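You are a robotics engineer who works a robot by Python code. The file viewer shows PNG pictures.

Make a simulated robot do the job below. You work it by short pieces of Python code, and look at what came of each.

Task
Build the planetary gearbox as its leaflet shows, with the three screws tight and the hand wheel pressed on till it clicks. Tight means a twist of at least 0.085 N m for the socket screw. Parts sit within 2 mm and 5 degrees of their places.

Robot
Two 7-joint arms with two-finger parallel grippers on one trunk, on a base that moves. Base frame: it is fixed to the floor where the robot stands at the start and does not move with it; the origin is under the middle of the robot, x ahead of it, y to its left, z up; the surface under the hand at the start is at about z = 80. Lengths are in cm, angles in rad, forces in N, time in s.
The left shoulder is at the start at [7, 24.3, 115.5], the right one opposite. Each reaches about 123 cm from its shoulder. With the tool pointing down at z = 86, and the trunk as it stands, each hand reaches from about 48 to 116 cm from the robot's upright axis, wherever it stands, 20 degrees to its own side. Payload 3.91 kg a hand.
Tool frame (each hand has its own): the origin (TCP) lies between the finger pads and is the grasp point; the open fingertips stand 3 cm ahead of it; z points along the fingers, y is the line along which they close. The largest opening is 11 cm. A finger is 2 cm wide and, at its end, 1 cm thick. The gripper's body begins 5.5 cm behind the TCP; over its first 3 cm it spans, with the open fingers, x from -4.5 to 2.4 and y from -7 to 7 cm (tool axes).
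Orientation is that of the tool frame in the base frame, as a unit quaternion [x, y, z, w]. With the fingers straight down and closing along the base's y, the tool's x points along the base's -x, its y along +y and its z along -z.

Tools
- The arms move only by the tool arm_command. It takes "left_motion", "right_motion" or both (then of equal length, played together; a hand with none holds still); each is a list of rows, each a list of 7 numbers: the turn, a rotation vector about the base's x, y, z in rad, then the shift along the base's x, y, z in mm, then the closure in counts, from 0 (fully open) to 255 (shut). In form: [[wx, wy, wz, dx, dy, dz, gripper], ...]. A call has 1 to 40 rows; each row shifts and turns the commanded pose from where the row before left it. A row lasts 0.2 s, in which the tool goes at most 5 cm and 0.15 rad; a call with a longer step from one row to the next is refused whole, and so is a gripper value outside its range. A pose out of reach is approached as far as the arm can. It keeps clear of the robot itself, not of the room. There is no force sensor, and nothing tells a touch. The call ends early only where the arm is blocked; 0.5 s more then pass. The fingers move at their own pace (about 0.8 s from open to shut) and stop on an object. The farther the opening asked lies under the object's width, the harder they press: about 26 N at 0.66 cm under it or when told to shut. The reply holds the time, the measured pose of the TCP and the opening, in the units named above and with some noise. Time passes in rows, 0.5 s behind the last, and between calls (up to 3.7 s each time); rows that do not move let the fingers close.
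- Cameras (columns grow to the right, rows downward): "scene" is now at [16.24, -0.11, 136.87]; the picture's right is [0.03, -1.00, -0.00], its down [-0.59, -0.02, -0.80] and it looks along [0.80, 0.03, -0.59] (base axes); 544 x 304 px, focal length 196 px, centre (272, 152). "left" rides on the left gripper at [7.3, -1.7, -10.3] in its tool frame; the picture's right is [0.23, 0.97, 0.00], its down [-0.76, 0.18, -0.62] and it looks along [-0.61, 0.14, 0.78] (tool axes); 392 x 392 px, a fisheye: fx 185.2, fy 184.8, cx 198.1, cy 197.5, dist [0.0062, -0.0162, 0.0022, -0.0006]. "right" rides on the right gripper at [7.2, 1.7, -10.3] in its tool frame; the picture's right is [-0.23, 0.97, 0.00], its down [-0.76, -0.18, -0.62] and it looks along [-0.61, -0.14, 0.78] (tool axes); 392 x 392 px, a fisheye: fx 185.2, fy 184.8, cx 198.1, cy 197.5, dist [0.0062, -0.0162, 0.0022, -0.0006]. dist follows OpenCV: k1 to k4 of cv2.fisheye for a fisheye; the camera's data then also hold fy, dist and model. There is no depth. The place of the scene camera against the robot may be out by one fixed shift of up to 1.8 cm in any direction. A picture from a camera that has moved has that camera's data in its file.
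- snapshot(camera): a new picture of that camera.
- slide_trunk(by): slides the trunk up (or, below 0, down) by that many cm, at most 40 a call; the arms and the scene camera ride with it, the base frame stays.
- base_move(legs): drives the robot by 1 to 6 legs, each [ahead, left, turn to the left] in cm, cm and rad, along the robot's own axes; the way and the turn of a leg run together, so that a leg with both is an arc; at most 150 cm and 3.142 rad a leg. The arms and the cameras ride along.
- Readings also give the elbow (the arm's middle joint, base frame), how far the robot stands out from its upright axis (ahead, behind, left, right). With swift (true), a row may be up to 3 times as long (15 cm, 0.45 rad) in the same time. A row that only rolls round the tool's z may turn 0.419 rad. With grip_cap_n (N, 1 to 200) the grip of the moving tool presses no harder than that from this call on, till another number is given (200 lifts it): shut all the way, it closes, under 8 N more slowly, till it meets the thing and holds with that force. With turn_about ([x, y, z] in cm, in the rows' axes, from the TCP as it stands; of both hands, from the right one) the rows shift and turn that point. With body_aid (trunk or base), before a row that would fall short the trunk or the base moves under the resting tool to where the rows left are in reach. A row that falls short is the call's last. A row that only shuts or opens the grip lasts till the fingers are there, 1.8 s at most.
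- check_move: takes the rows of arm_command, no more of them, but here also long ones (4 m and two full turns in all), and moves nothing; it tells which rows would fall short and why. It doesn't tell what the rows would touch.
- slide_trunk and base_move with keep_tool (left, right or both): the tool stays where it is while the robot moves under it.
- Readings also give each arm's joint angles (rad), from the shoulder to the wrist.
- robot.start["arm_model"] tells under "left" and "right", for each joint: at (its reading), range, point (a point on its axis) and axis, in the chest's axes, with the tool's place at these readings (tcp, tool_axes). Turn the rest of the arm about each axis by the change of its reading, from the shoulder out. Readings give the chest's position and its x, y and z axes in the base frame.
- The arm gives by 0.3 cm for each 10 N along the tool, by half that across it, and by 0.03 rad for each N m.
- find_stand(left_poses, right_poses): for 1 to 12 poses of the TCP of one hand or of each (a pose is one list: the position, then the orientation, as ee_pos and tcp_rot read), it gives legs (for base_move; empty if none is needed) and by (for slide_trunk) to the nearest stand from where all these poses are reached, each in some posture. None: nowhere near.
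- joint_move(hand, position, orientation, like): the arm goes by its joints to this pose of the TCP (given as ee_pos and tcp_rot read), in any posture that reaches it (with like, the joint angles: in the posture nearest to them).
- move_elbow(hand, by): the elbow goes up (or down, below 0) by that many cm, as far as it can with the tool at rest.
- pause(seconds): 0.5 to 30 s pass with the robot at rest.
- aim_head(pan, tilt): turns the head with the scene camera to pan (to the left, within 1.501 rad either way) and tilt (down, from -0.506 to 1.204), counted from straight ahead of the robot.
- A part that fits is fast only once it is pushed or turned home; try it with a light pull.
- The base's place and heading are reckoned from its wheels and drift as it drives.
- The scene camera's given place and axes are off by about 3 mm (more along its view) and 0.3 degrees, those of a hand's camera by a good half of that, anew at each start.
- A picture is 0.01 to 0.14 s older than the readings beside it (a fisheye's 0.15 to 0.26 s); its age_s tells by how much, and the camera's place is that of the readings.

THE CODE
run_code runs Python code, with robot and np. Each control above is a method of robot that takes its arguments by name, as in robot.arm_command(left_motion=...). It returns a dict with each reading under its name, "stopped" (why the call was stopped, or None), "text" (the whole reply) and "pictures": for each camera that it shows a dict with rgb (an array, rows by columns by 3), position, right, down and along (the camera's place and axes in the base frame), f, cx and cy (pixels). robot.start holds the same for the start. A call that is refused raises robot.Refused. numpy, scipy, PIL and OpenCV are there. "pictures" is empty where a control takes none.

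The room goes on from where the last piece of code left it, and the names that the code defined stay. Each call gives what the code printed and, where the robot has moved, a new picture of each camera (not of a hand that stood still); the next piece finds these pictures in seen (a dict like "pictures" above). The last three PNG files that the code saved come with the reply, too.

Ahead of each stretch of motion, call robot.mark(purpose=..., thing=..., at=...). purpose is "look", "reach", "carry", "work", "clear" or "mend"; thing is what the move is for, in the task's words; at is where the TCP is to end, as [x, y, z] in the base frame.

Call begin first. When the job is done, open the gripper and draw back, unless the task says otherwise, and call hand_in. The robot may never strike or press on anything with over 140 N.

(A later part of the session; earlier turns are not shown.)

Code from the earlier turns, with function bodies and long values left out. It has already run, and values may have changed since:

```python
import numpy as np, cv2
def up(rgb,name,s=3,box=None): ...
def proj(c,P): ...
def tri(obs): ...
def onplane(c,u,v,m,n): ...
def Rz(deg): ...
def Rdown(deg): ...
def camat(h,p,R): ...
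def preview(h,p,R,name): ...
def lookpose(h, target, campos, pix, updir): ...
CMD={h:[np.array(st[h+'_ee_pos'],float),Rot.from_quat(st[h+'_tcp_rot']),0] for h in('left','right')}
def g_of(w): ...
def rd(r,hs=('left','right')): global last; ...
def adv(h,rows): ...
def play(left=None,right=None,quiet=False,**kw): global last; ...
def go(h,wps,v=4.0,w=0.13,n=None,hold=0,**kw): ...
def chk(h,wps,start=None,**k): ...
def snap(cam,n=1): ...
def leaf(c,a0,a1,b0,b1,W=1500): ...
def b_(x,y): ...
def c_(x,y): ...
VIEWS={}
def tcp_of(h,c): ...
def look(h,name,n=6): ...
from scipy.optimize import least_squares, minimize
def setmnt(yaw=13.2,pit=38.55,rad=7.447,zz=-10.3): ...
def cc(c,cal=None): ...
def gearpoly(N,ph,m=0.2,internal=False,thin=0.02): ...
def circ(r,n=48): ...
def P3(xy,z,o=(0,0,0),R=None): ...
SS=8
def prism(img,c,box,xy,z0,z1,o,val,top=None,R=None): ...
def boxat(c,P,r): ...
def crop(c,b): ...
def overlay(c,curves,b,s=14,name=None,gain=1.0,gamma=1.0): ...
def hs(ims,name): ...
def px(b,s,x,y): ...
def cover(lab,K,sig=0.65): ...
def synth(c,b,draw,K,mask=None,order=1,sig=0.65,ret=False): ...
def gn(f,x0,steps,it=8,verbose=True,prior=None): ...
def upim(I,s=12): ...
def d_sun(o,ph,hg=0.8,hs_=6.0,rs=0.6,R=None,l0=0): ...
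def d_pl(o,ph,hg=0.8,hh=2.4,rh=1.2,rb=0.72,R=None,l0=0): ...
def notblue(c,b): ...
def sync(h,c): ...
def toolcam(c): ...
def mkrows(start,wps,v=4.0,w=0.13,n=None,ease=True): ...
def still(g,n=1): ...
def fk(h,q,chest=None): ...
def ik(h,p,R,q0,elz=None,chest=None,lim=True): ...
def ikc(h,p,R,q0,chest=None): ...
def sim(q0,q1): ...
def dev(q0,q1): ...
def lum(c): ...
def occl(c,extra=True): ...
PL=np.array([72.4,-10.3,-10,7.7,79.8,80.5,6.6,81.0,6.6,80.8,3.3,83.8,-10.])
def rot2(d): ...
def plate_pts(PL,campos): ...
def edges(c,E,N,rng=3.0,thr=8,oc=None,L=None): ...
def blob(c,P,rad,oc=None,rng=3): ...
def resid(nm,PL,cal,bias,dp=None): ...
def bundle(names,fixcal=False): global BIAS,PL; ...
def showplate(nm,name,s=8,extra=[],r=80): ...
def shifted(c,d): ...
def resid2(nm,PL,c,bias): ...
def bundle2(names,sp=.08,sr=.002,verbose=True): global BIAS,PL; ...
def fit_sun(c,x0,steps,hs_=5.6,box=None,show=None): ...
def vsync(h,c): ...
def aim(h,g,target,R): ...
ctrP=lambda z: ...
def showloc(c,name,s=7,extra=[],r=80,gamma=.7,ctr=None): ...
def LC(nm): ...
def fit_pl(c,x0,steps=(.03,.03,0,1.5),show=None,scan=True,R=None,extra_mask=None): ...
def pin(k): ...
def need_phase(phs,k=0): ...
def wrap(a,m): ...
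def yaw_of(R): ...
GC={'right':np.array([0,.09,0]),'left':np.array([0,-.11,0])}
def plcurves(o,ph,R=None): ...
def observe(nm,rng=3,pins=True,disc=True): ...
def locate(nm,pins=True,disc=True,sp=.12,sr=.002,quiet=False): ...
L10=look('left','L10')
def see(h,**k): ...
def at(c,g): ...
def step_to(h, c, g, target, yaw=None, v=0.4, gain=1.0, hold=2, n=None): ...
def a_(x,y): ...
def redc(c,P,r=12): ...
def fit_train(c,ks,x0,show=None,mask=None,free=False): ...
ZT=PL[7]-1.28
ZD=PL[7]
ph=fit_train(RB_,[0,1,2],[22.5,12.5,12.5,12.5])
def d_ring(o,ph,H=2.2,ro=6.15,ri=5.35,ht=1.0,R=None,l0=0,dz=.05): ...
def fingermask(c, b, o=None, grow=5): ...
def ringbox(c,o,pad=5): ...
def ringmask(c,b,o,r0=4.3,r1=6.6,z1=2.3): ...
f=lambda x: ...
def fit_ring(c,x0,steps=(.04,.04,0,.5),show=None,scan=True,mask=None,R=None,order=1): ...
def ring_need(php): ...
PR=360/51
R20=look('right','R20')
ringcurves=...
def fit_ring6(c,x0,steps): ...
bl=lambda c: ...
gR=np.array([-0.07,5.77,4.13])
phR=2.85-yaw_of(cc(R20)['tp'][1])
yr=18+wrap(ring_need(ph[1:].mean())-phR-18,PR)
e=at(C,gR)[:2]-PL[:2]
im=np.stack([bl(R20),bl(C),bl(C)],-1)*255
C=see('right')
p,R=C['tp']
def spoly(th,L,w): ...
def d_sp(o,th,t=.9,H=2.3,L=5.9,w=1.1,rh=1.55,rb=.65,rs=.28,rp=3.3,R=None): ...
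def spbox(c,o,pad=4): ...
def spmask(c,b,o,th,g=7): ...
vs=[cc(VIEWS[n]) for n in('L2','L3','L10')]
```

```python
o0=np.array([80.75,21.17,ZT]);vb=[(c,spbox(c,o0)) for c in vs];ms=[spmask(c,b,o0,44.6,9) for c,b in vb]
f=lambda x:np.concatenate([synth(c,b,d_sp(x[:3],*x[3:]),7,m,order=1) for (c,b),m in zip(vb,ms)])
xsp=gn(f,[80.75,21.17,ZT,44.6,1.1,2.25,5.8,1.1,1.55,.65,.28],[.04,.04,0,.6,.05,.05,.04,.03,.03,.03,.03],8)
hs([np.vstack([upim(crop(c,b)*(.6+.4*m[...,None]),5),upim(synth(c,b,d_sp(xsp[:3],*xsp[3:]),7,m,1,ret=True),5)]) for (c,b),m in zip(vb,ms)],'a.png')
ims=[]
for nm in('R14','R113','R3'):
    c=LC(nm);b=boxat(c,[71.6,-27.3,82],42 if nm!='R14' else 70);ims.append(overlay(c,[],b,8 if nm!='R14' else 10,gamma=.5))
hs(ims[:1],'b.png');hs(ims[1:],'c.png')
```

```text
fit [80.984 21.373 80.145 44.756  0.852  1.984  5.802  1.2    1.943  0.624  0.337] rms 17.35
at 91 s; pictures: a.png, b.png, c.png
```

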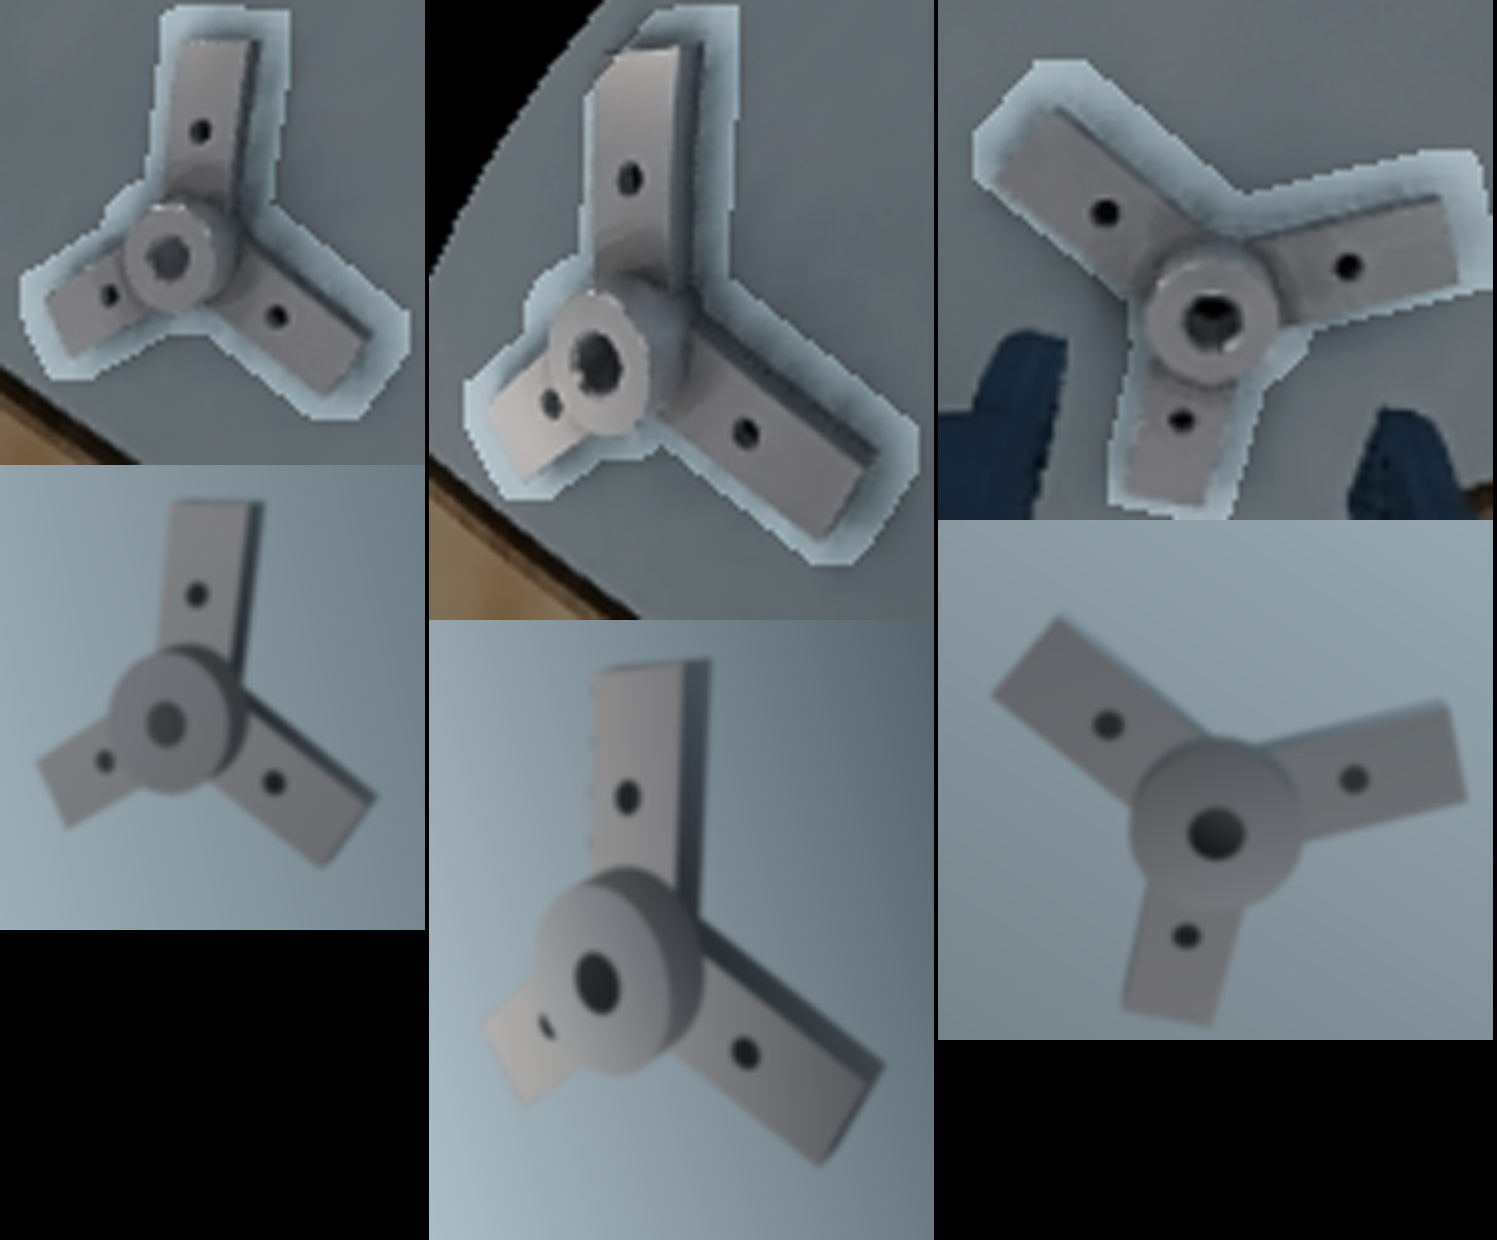

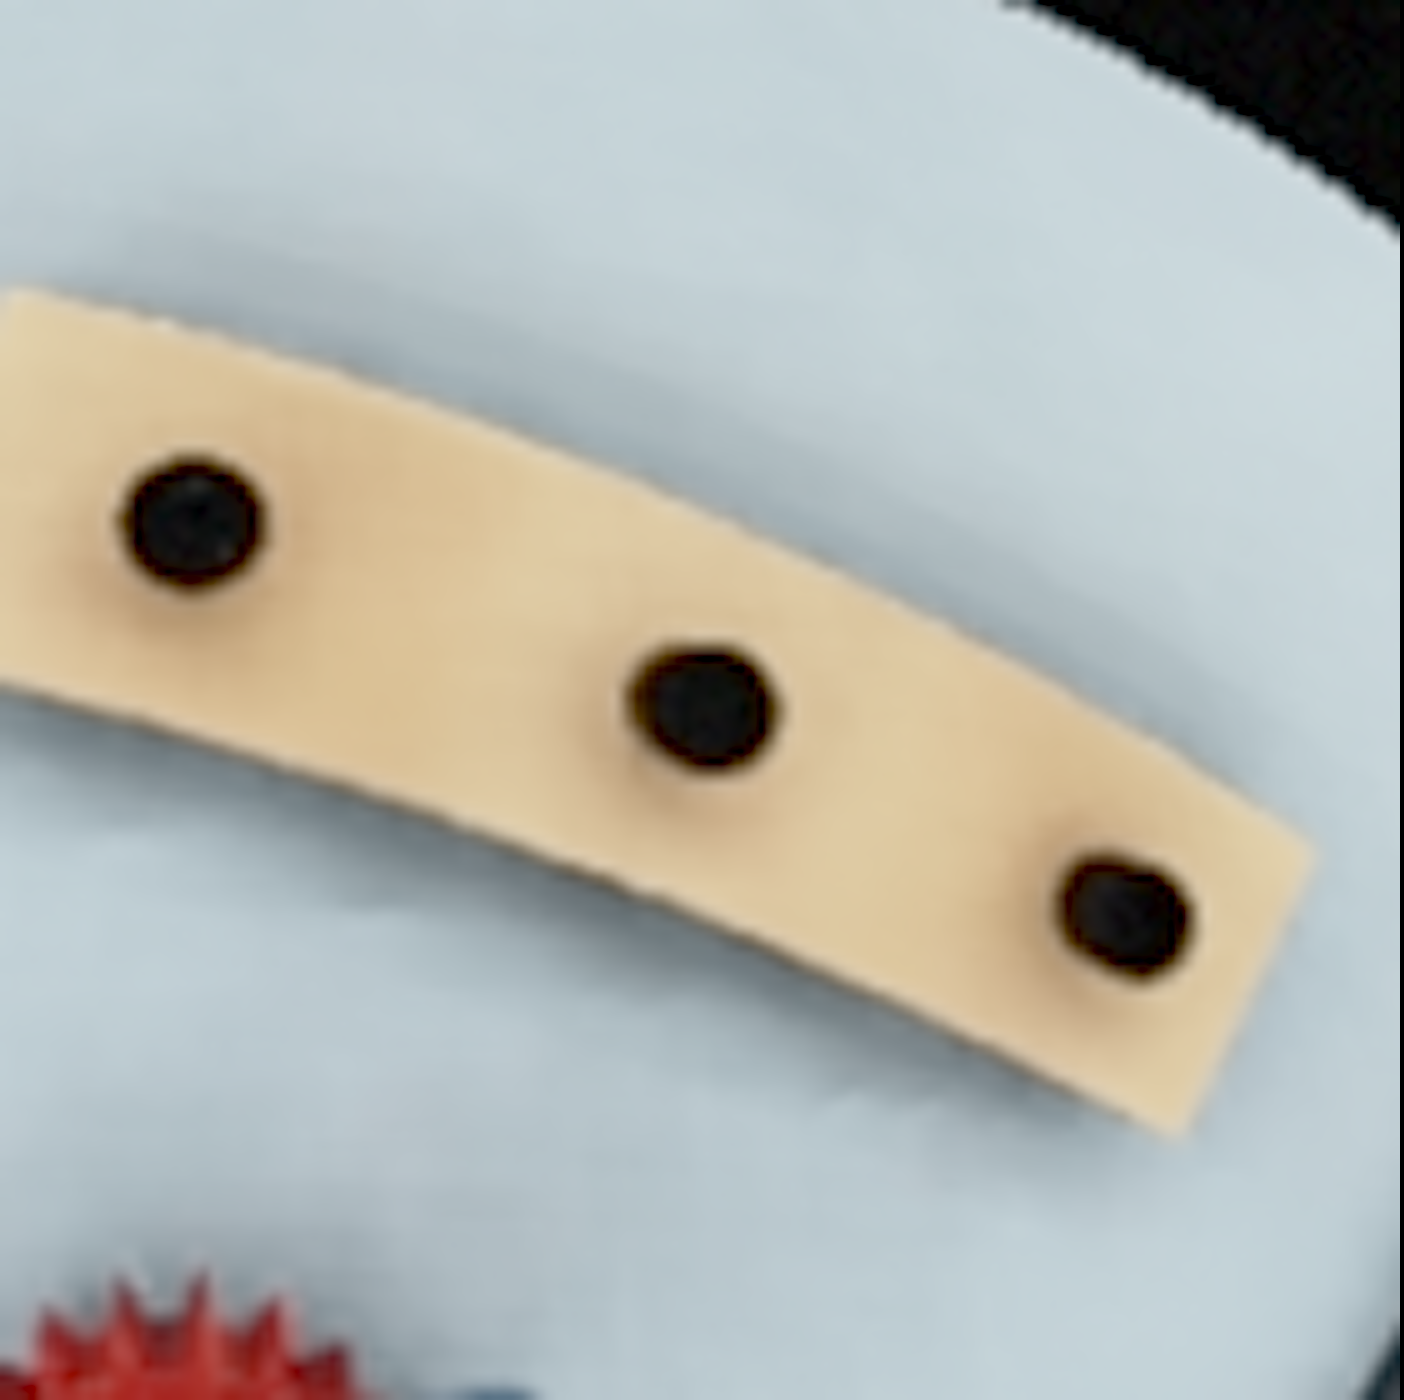

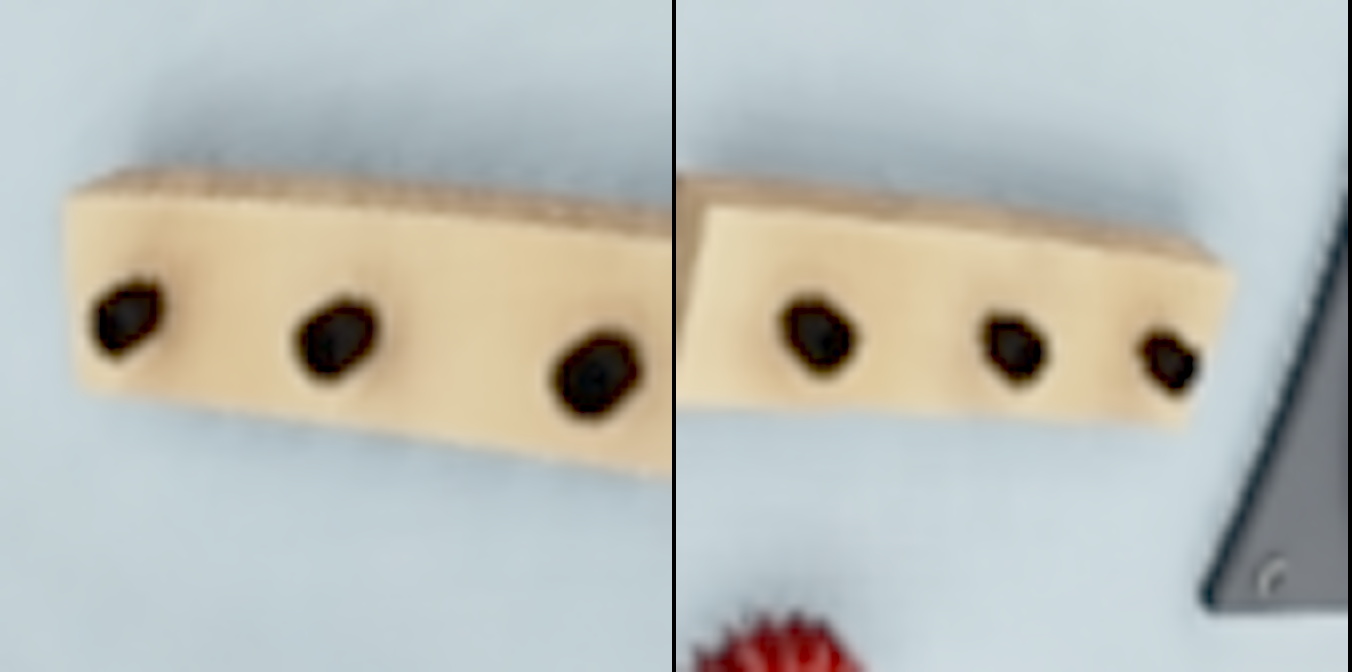

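```python
xsp=gn(f,[80.98,21.37,ZT,44.7,.85,2.05,5.8,1.2,1.5,.65,.3],[.04,.04,0,.6,.05,.05,.04,.03,0,.03,0],6)
def d_head(o,r=.425,h=.5,R=None):
    def dr(lab,c,b): prism(lab,c,b,circ(r,20),-h,0,o,1,1,R)
    return dr
SC=[]
for P in([72.35,-23.6,81.9],[71.7,-27.15,81.9],[71.05,-30.7,81.9]):
    vs=[LC(n) for n in('R14','R13','R113','R110','R105','R2','R3','R11')];vb=[(c,boxat(c,np.array(P)-[0,0,.2],9 if c['position'][2]<96 and abs(c['position'][1]+30)<5 else 7)) for c in vs]
    f2=lambda x:np.concatenate([synth(c,b,d_head(x[:3],x[3],x[4]),2,order=0) for c,b in vb])
    x=gn(f2,np.r_[P,.425,.5],[.1,.1,.1,0,0],6,verbose=False);x=gn(f2,x,[.04,.04,.05,.02,.05],8);SC.append(x)
    if len(SC)==1: hs([np.vstack([upim(crop(c,b),10),upim(synth(c,b,d_head(x[:3],x[3],x[4]),2,order=0,ret=True),10)]) for c,b in vb],'a.png')
c14,c113,c3=LC('R14'),LC('R113'),LC('R3')
b14=boxat(c14,[71.6,-27.3,82],70);b113=boxat(c113,[71.6,-27.3,82],42);b3=boxat(c3,[71.6,-27.3,82],42)
print(tri([(c14,*px(b14,10,1318,850)),(c3,*px(b3,8,1237-676,270))]),tri([(c14,*px(b14,10,1180,1140)),(c3,*px(b3,8,1190-676,430))]),tri([(c14,*px(b14,10,10,285)),(c113,*px(b113,8,68,196)),(c3,*px(b3,8,708-676,207))]))
```

```text
fit [80.991 21.366 80.145 44.702  0.825  1.999  5.794  1.198  1.5    0.648  0.3  ] rms 18.29
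fit [ 72.281 -23.897  82.23    0.446   0.622] rms 15.10
fit [ 71.656 -27.327  82.234   0.448   0.614] rms 12.82
fit [ 71.034 -30.764  82.236   0.455   0.642] rms 16.66
(array([ 71.243, -22.075,  81.472]), [array([-0.16,  0.04]), array([ 0.09, -0.04])]) (array([ 73.867, -22.701,  81.721]), [array([ 0.14, -0.05]), array([-0.07,  0.04])]) (array([ 69.407, -32.159,  81.355]), [array([-0.31,  0.78]), array([-0.24,  0.13]), array([ 0.25, -0.68])])
at 91 s; pictures: a.png
```

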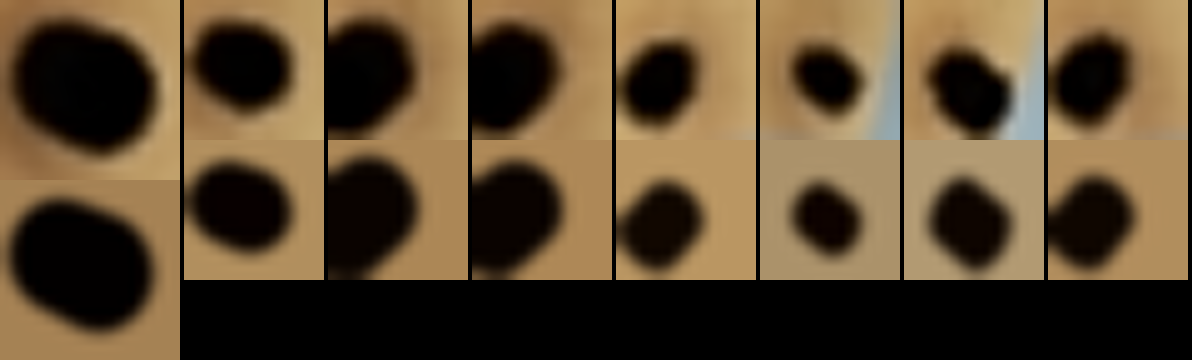

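```python
robot.mark(purpose='clear',thing='ring gear',at=[74.4,-15.8,91.5])
G=g_of(2.0);p0=CMD['right'][0].copy();Rr=CMD['right'][1]
rr_=[[0,0,0,0,0,2.5,round(G)]]+still(G,1)+mkrows([p0+[0,0,.25],Rr,G],[(p0+[0,0,6.5],Rr,G)],v=2)+still(G,1)
sync('left',L10);GC['left']=np.array([0,.04,0])
xs10=gn(lambda x:synth(vb10[0],vb10[1],d_sp(x[:3],*x[3:]),7,ms[2]),xsp,[.04,.04,0,.6]+[0]*7,5) if (vb10:=(cc(L10),spbox(cc(L10),o0))) else None
GL=g_of(4.8);tl=aim('left',GC['left'],[xs10[0],xs10[1],84.2],Rdown(44.7))
rl=mkrows(CMD['left'],[(tl+[0,0,3],Rdown(44.7),GL),(tl,Rdown(44.7),GL,1.3)],v=2)+still(GL,2)
r=play(left=rl,right=rr_)
C=see('right');RC=C;L11=look('left','L11')
def fit_sp(c,x0,steps=(.04,.04,0,.6),show=None,g=7):
    b=spbox(c,x0[:3]);m=spmask(c,b,x0[:3],x0[3],g);dr=lambda x:d_sp(x[:3],x[3],.83,2.0,5.8,1.2,1.5,.648,.3)
    x=gn(lambda x:synth(c,b,dr(x),7,m),x0,steps,6)
    if show is not None: show+=[upim(crop(c,b)*(.6+.4*m[...,None]),6),upim(synth(c,b,dr(x),7,m,ret=True),6)]
    return x
sh=[];c=cc(L11);x=fit_sp(c,xs10[:4],show=sh);p,R=c['tp'];gL=R.inv().apply(x[:3]-p);print(p,gL);hs(sh,'a.png')
xrg=fit_ring6(RC,np.r_[PL[:2],ZD,1.2,0,0],[.04,.04,.05,0,.006,.006])
overlay(RC,ringcurves(np.r_[PL[:2],ZD],1.2)[1:],ringbox(RC,np.r_[PL[:2],ZD],8),8,'b.png',gamma=.6);
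```

```text
sync left true [80.797 20.835 90.919] off [-0.003 -0.165 -0.081] [-0.004  0.009  0.002]
fit [81.169 21.448 80.145 44.612  0.825  1.999  5.794  1.198  1.5    0.648  0.3  ] rms 14.55
left pos [81.1  21.29 84.33] err [-0.097 -0.129  0.13 ] roterr [ 0.001 -0.002 -0.007] open 4.83 q [ 1.279  0.763 -1.374  1.712 -1.791  1.587 -1.443]
right pos [ 74.38 -15.63  91.97] err [0.075 0.119 0.093] roterr [ 0.     0.    -0.002] open 1.96 q [ 1.616  0.764 -1.695  1.892 -1.574  1.468 -2.325]
t 92.9 stopped None
locate R114 d [ 0.028  0.002 -0.21 ] [-1.612 -0.564  0.203] n 78 5 rms 0.085 tcp [ 74.289 -15.731  91.685] tilt [0.001 0.002] yaw 17.8
fit [81.047 21.634 80.145 44.204] rms 17.76
[81.114 21.366 84.372] [-0.119  0.242  4.228]
fit [ 72.55  -10.333  81.877   1.2    -0.022   0.029] rms 28.22
at 93 s; pictures: scene, right, left, a.png, b.png
```

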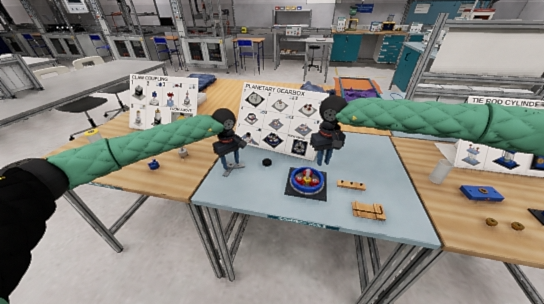

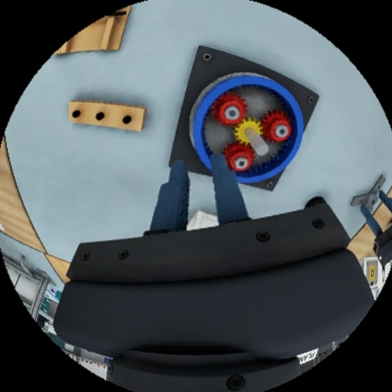

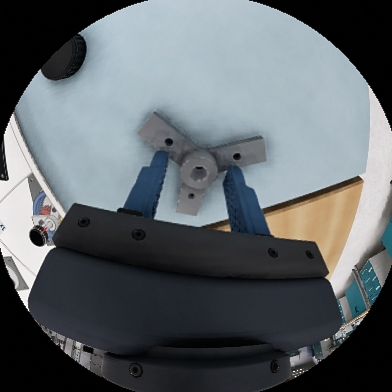

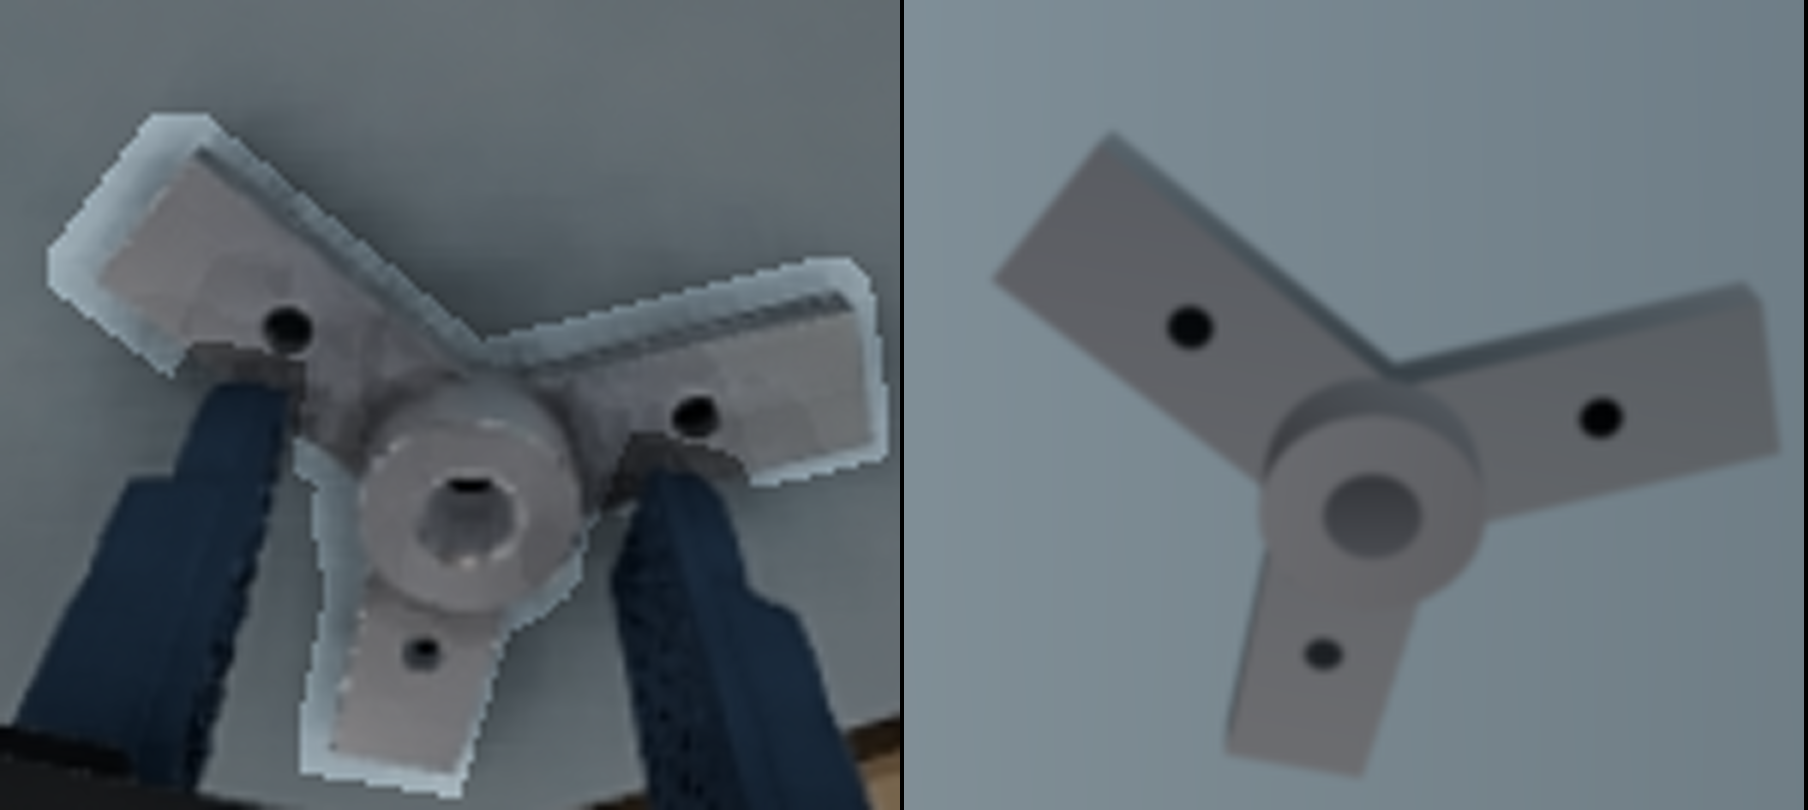

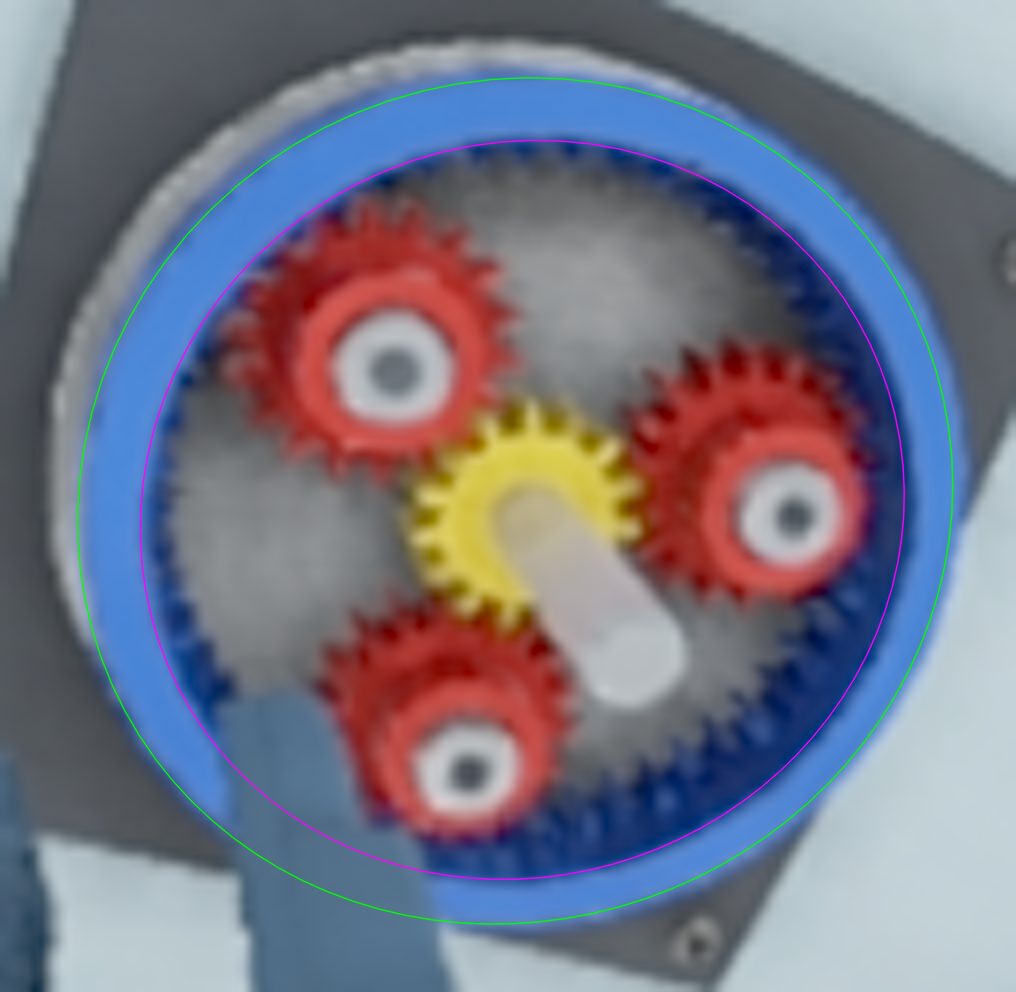

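```python
robot.mark(purpose='reach',thing='carrier',at=[81.05,21.5,84.15])
d=R.apply([0,gL[1]-GC['left'][1],0])+[0,0,-.13]
rl=mkrows(CMD['left'],[(CMD['left'][0]+d,Rdown(44.7),GL)],n=1)+still(255,3)
vsync('right',RC);G=g_of(2.0)
rr_=mkrows(CMD['right'],[([71.03,-30.76,88.5],Rdown(30),G)],v=3.5)+still(G,2)
r=play(left=rl,right=rr_)
L12=look('left','L12');R21=look('right','R21')
sh=[];c=cc(L12);x=fit_sp(c,x,show=sh);p,R=c['tp'];gL=R.inv().apply(x[:3]-p);thL=x[3]-yaw_of(R);print(p,gL,thL%120)
x_=fit_sp(c,x,(.04,.04,.06,.6));print(R.inv().apply(x_[:3]-p))
if 2.7<r['left_opening']<3.2:
    yl=-10+wrap(PL[12]-thL+10,120);print(yl)
    A=lambda P,y=yl:aim('left',gL,P,Rdown(y))
    robot.mark(purpose='carry',thing='carrier',at=[float(v) for v in A(np.r_[PL[:2],83.8])])
    r=go('left',[(CMD['left'][0]+[0,0,3],Rdown(44.7),255,1.3),(A([79,16,87.5],35),Rdown(35),255,3),(A([73.5,-6,89],-5),Rdown(-5),255),(A(np.r_[PL[:2],87.9]),Rdown(yl),255,1.8)],hold=3)
    C=see('left');p,R=C['tp'];print('carrier',at(C,gL),PL[:2],wrap(thL+yaw_of(R),120))
    def spcurves(o,th): return [P3(spoly(th,5.8,1.2),.83,o),P3(circ(1.5),2,o),P3(circ(.648),2,o)]+[P3(circ(.3)+rot2(th+120*k)@[3.3,0],.83,o) for k in range(3)]
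    overlay(C,spcurves(at(C,gL),thL+yaw_of(R)),boxat(C,at(C,gL),85),7,'b.png',gamma=.8)
hs(sh,'a.png')
```

```text
left pos [80.89 21.67 84.23] err [-0.166  0.106  0.16 ] roterr [ 0.001 -0.002 -0.007] open 2.86 q [ 1.278  0.768 -1.372  1.712 -1.789  1.587 -1.447]
right pos [ 70.96 -30.75  88.76] err [-0.07  0.01  0.26] roterr [ 0.005 -0.003 -0.004] open 1.96 q [ 1.592  1.028 -1.723  1.974 -1.623  1.433 -2.712]
t 95.2 stopped None
fit [81.171 21.602 80.145 44.414] rms 15.41
[81.184 21.533 84.137] [-0.029  0.059  3.992] 0.16779889044096308
fit [81.242 21.728 79.853 44.437] rms 14.72
[-0.167  0.099  4.284]
-10.550540844320295
left pos [ 72.69 -10.34  91.84] err [ 0.017 -0.019 -0.052] roterr [-0.004 -0.004 -0.004] open 2.86 q [ 1.396  0.326 -1.421  1.731 -1.733  1.682 -1.946]
t 98.7 stopped None
locate L115 d [-0.204  0.069  0.049] [0.222 0.542 0.212] n 69 5 rms 0.119 tcp [ 72.633 -10.377  91.905] tilt [-0.002 -0.004] yaw -10.8
carrier [ 72.687 -10.334  87.913] [ 72.712 -10.269] -10.673755420980328
at 99 s; pictures: scene, right, left, b.png, a.png
```

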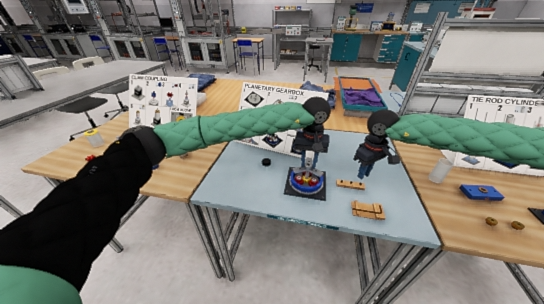

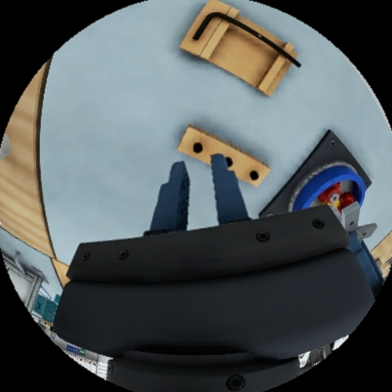

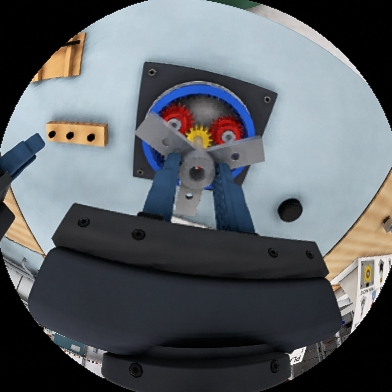

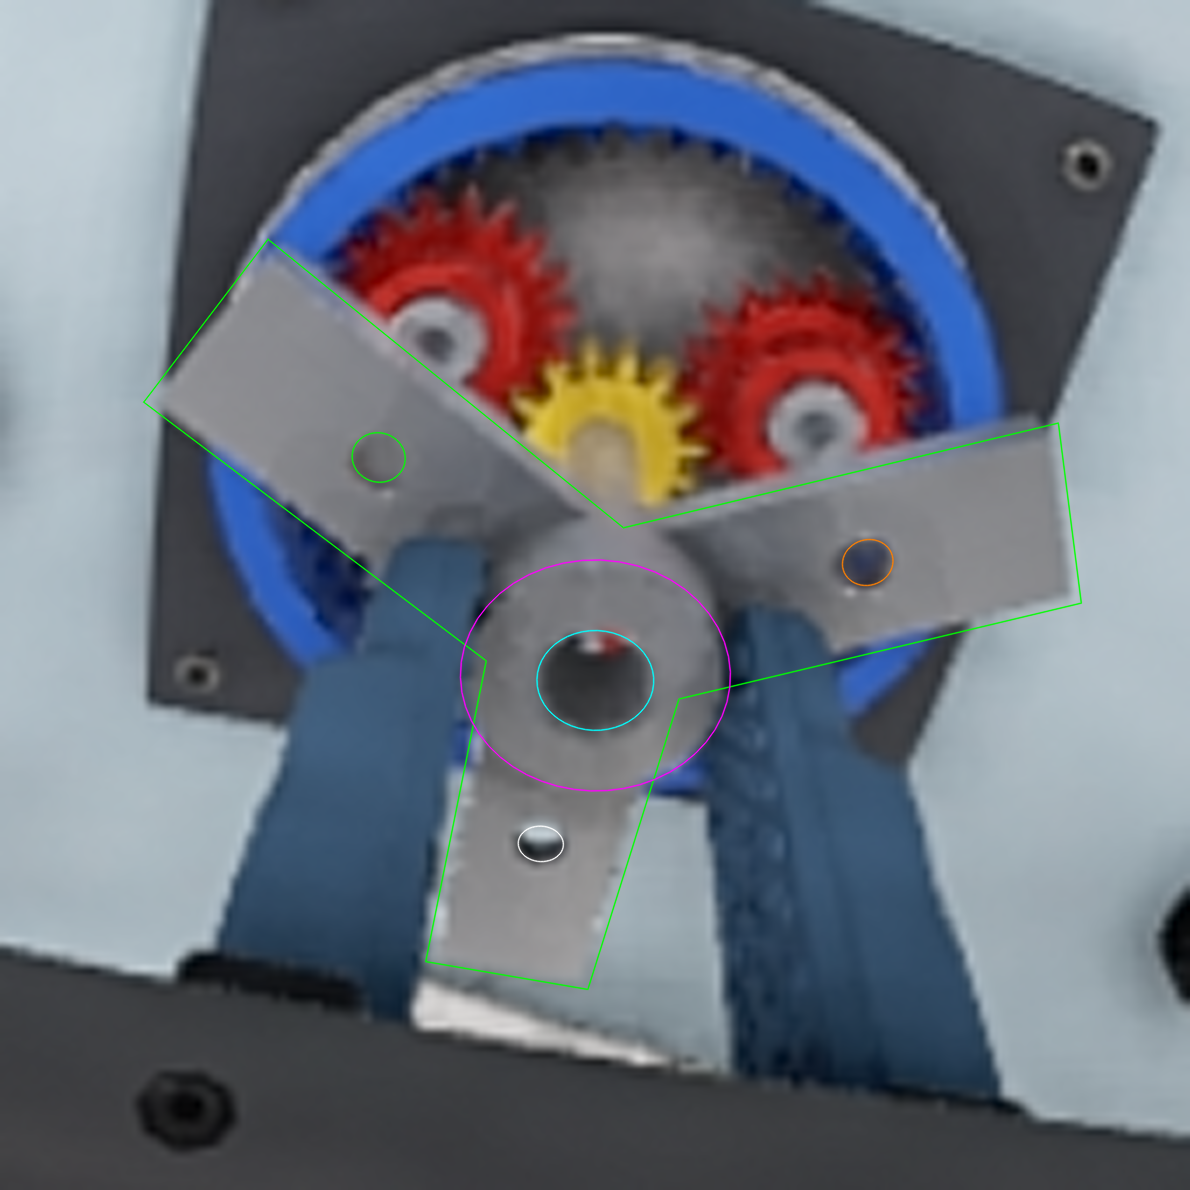

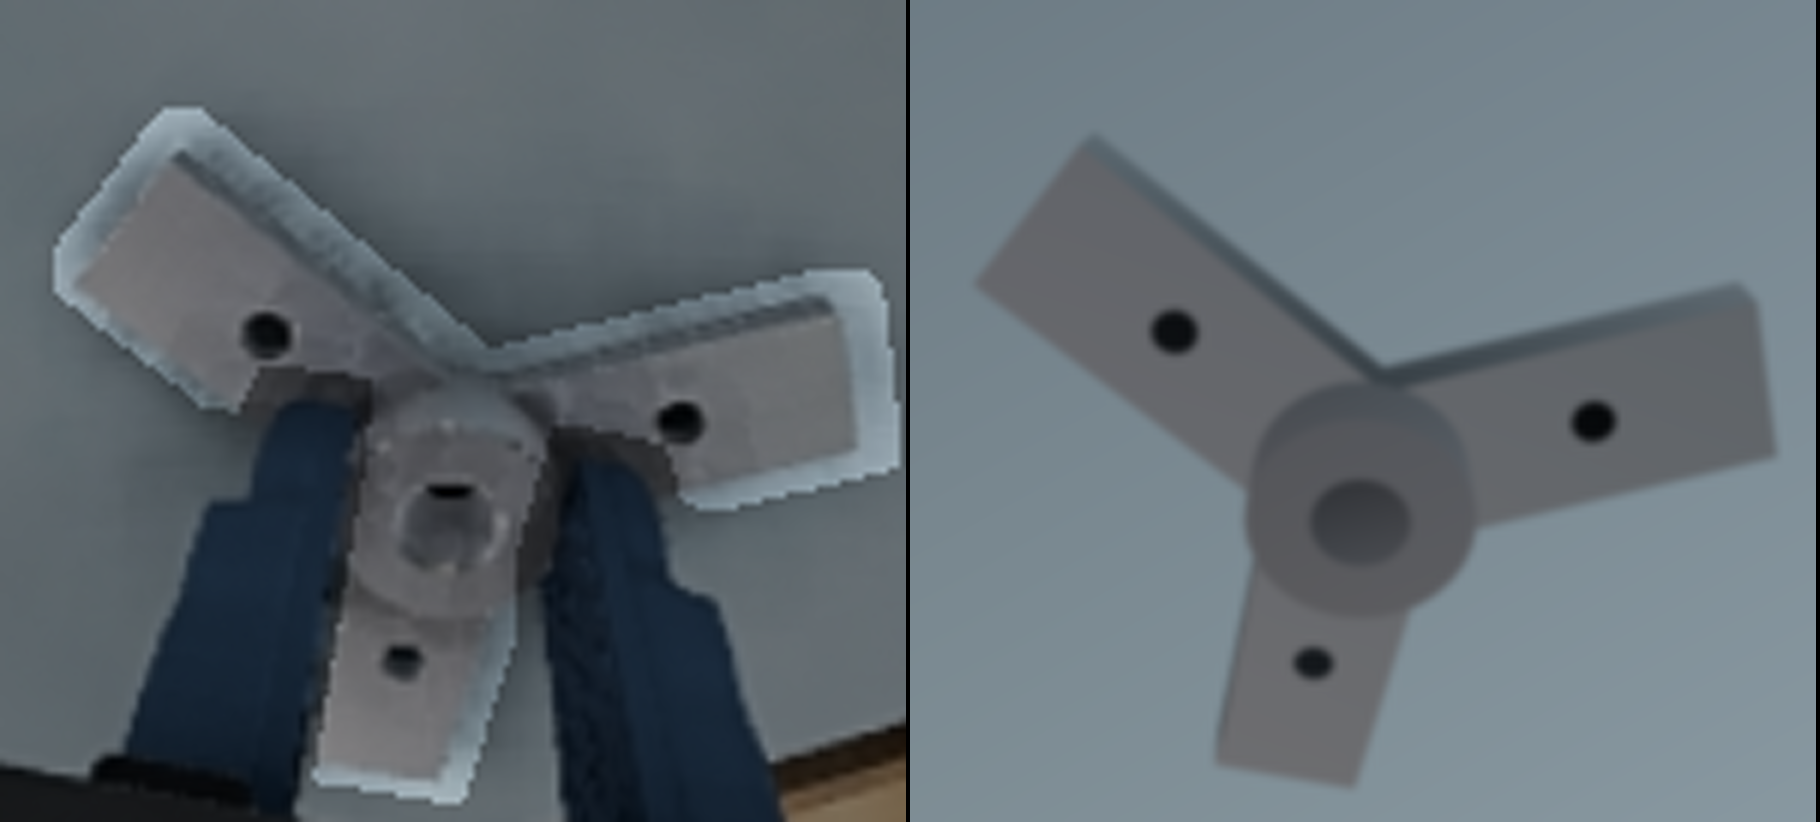

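```python
c=cc(L12);p,R=c['tp'];oc0=np.zeros((392,392),bool)
hp=lambda x:np.array([np.r_[x[:2]+rot2(x[3]+120*k)@[3.31,0],x[2]] for k in range(3)])
x0=np.r_[(p+R.apply(gL))[:2],ZT+.83,thL+yaw_of(R)];uv=np.array([blob(c,P,.3,oc0) for P in hp(x0)])
s=least_squares(lambda x:(proj(c,hp(x))-uv).ravel(),x0);print(s.x,s.fun)
gT=R.inv().apply(s.x[:3]-p);thL=s.x[3]-yaw_of(R);print('top face in tool',gT,thL%120)
gT=(gT*2+gL-[0,0,.83])/3;gL=gT+[0,0,.83]
yl=-10+wrap(PL[12]-thL+10,120)
print('carrier',at(C,gL),PL[:2])
# shaft top as last seen by the right camera
CMD['left'][0]=C['tp'][0].copy();CMD['left'][1]=Rdown(yaw_of(C['tp'][1]))
step_to('left',C,gL,np.r_[PL[:2],87.45],yaw=yl,gain=.85,n=2)
C=see('left');print('carrier',at(C,gL),PL[:2],wrap(thL+yaw_of(C['tp'][1]),120))
for nm in('R108','R114','R110'):
    c=LC(nm);print(nm)
hs([overlay(LC(nm),[P3(circ(.6),87.1,np.r_[PL[:2],0]),P3(circ(.6),ZD+1.1,np.r_[PL[:2],0])],boxat(LC(nm),np.r_[PL[:2],85],28),10) for nm in('R108','R114','L9')],'a.png')
```

```text
[81.236 21.693 80.744 44.341] [ 0.174  0.071 -0.129  0.104 -0.034 -0.163]
top face in tool [-0.141  0.078  3.393] 0.09472396675510453
carrier [ 72.763 -10.335  87.759] [ 72.712 -10.269]
locate L116 d [-0.091  0.086  0.096] [0.813 0.699 1.228] n 71 5 rms 0.166 tcp [ 72.559 -10.391  91.59 ] tilt [-0.001 -0.002] yaw -10.8
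carrier [ 72.683 -10.344  87.444] [ 72.712 -10.269] -10.693707531225805
R108
R114
R110
at 100 s; pictures: scene, left, a.png
```

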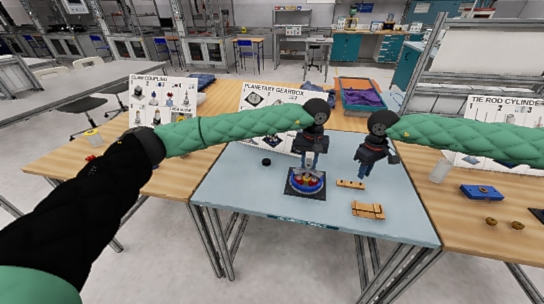

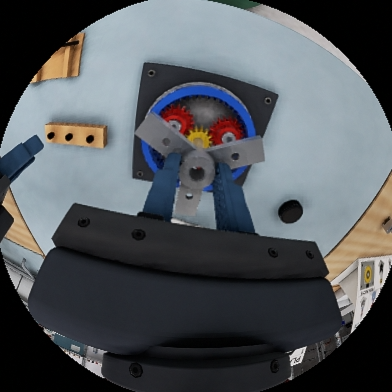

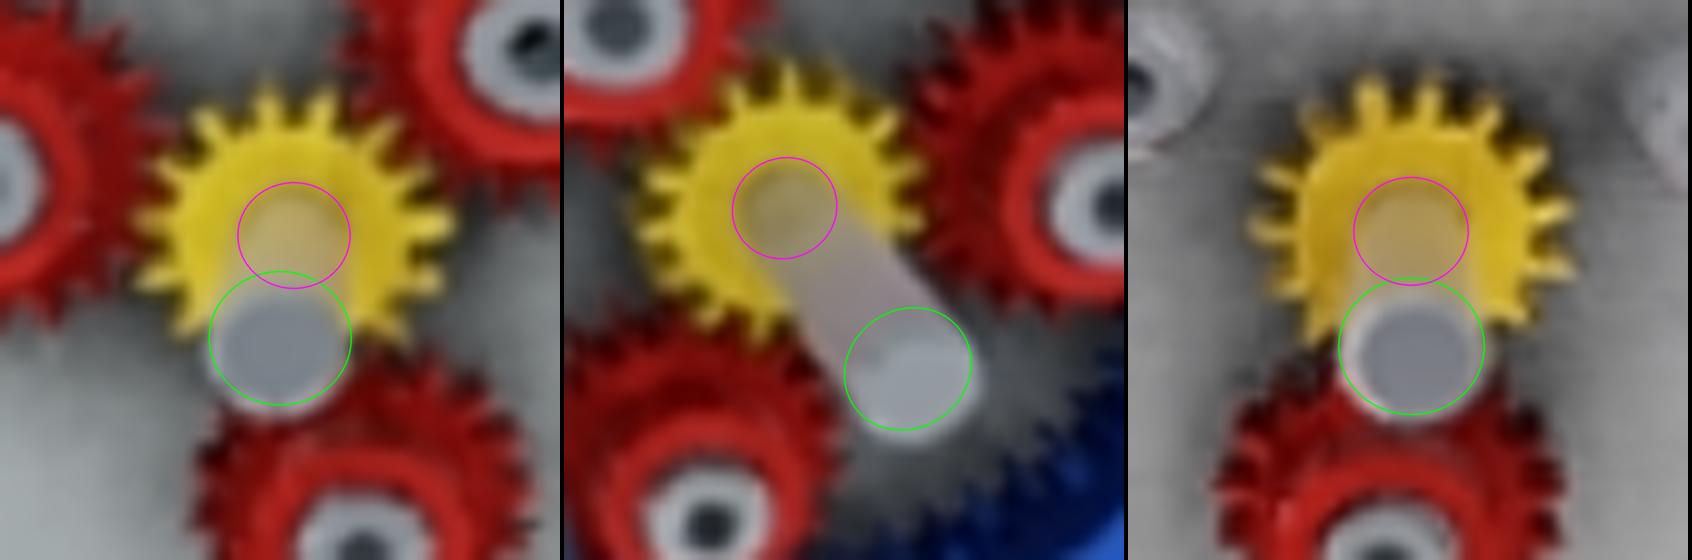

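```python
e=at(C,gL)[:2]-PL[:2];z=at(C,gL)[2];p0=CMD['left'][0]-np.r_[e*.8,0];yl+=0.35
r=go('left',[(p0+[0,0,-.1],Rdown(yl),255,.12),(p0+[0,0,-.7],Rdown(yl),255,.25),(p0+[0,0,84.5-z],Rdown(yl),255,.45)],hold=2)
C=see('left',pins=False);p,R=C['tp'];print('carrier',at(C,gL),PL[:2],wrap(thL+yaw_of(R),120))
overlay(C,spcurves(at(C,gL),thL+yaw_of(R))[:3]+[P3(circ(.27),84.2,np.r_[pin(k),0]) for k in range(3)],boxat(C,at(C,gL),75),8,'b.png',gamma=.9);
```

```text
left pos [ 72.85 -10.19  88.79] err [0.236 0.07  0.138] roterr [-0.    -0.002 -0.003] open 2.86 q [ 1.367  0.33  -1.443  1.726 -1.763  1.653 -1.946]
t 102.1 stopped None
locate L117 d [-0.173  0.028  0.013] [-0.303  1.209  0.198] n 72 3 rms 0.057 tcp [ 72.652 -10.192  88.689] tilt [-0.001 -0.001] yaw -10.3
carrier [ 72.77  -10.145  84.543] [ 72.712 -10.269] -10.22074578180105
at 102 s; pictures: scene, left, b.png
```

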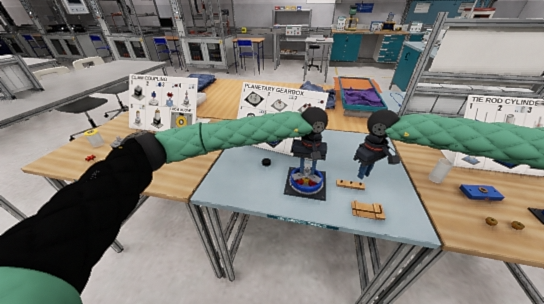

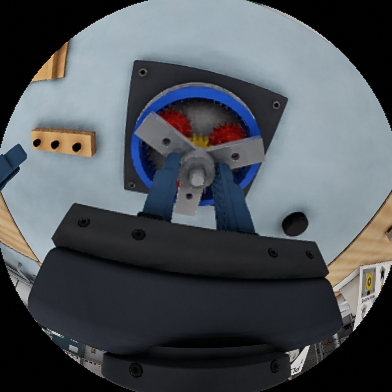

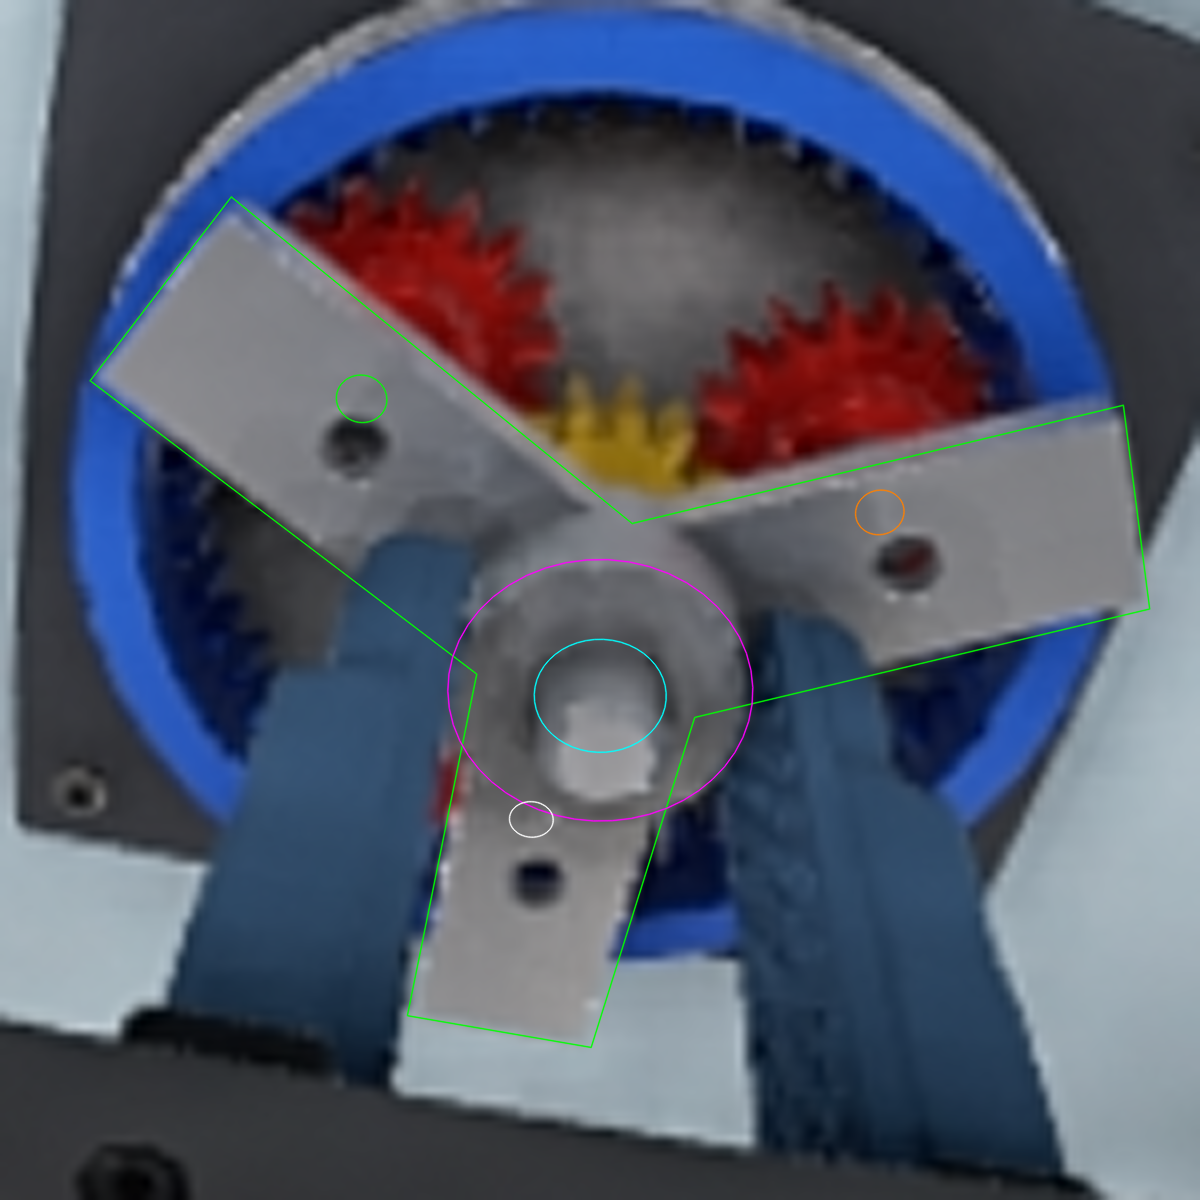

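```python
e=at(C,gL)[:2]-PL[:2];z=at(C,gL)[2];p0=CMD['left'][0]-np.r_[e*.7,0];yl-=0.1
r=go('left',[(p0+[0,0,-.1],Rdown(yl),255,.12),(p0+[0,0,83.6-z],Rdown(yl),255,.16)],hold=2)
C=see('left',pins=False);p,R=C['tp'];print('carrier',at(C,gL),PL[:2],wrap(thL+yaw_of(R),120))
def holes(c,x0,ks=(0,1,2)):
    uv=np.array([blob(c,P,.3,oc0) for P in hp(x0)[list(ks)]]);s=least_squares(lambda x:(proj(c,hp(x)[list(ks)])-uv).ravel(),x0);print('holes',s.x,s.fun);return s.x
xh=holes(C,np.r_[at(C,gT),thL+yaw_of(R)])
overlay(C,spcurves(at(C,gL),thL+yaw_of(R))[:3],boxat(C,at(C,gL),75),8,'b.png',gamma=.9);
```

```text
left pos [ 72.56 -10.31  88.07] err [-0.013  0.036  0.361] roterr [-0.    -0.004 -0.002] open 2.85 q [ 1.361  0.328 -1.45   1.724 -1.772  1.646 -1.944]
t 104.2 stopped None
locate L118 d [-0.044  0.017  0.051] [-2.117  0.244  0.707] n 70 3 rms 0.075 tcp [ 72.555 -10.312  87.997] tilt [-0.001 -0.002] yaw -10.3
carrier [ 72.679 -10.263  83.851] [ 72.712 -10.269] -10.188423536139844
holes [ 72.648 -10.265  84.801 -10.322] [ 0.243  0.326 -0.315  0.042  0.08  -0.318]
at 104 s; pictures: scene, left, b.png
```

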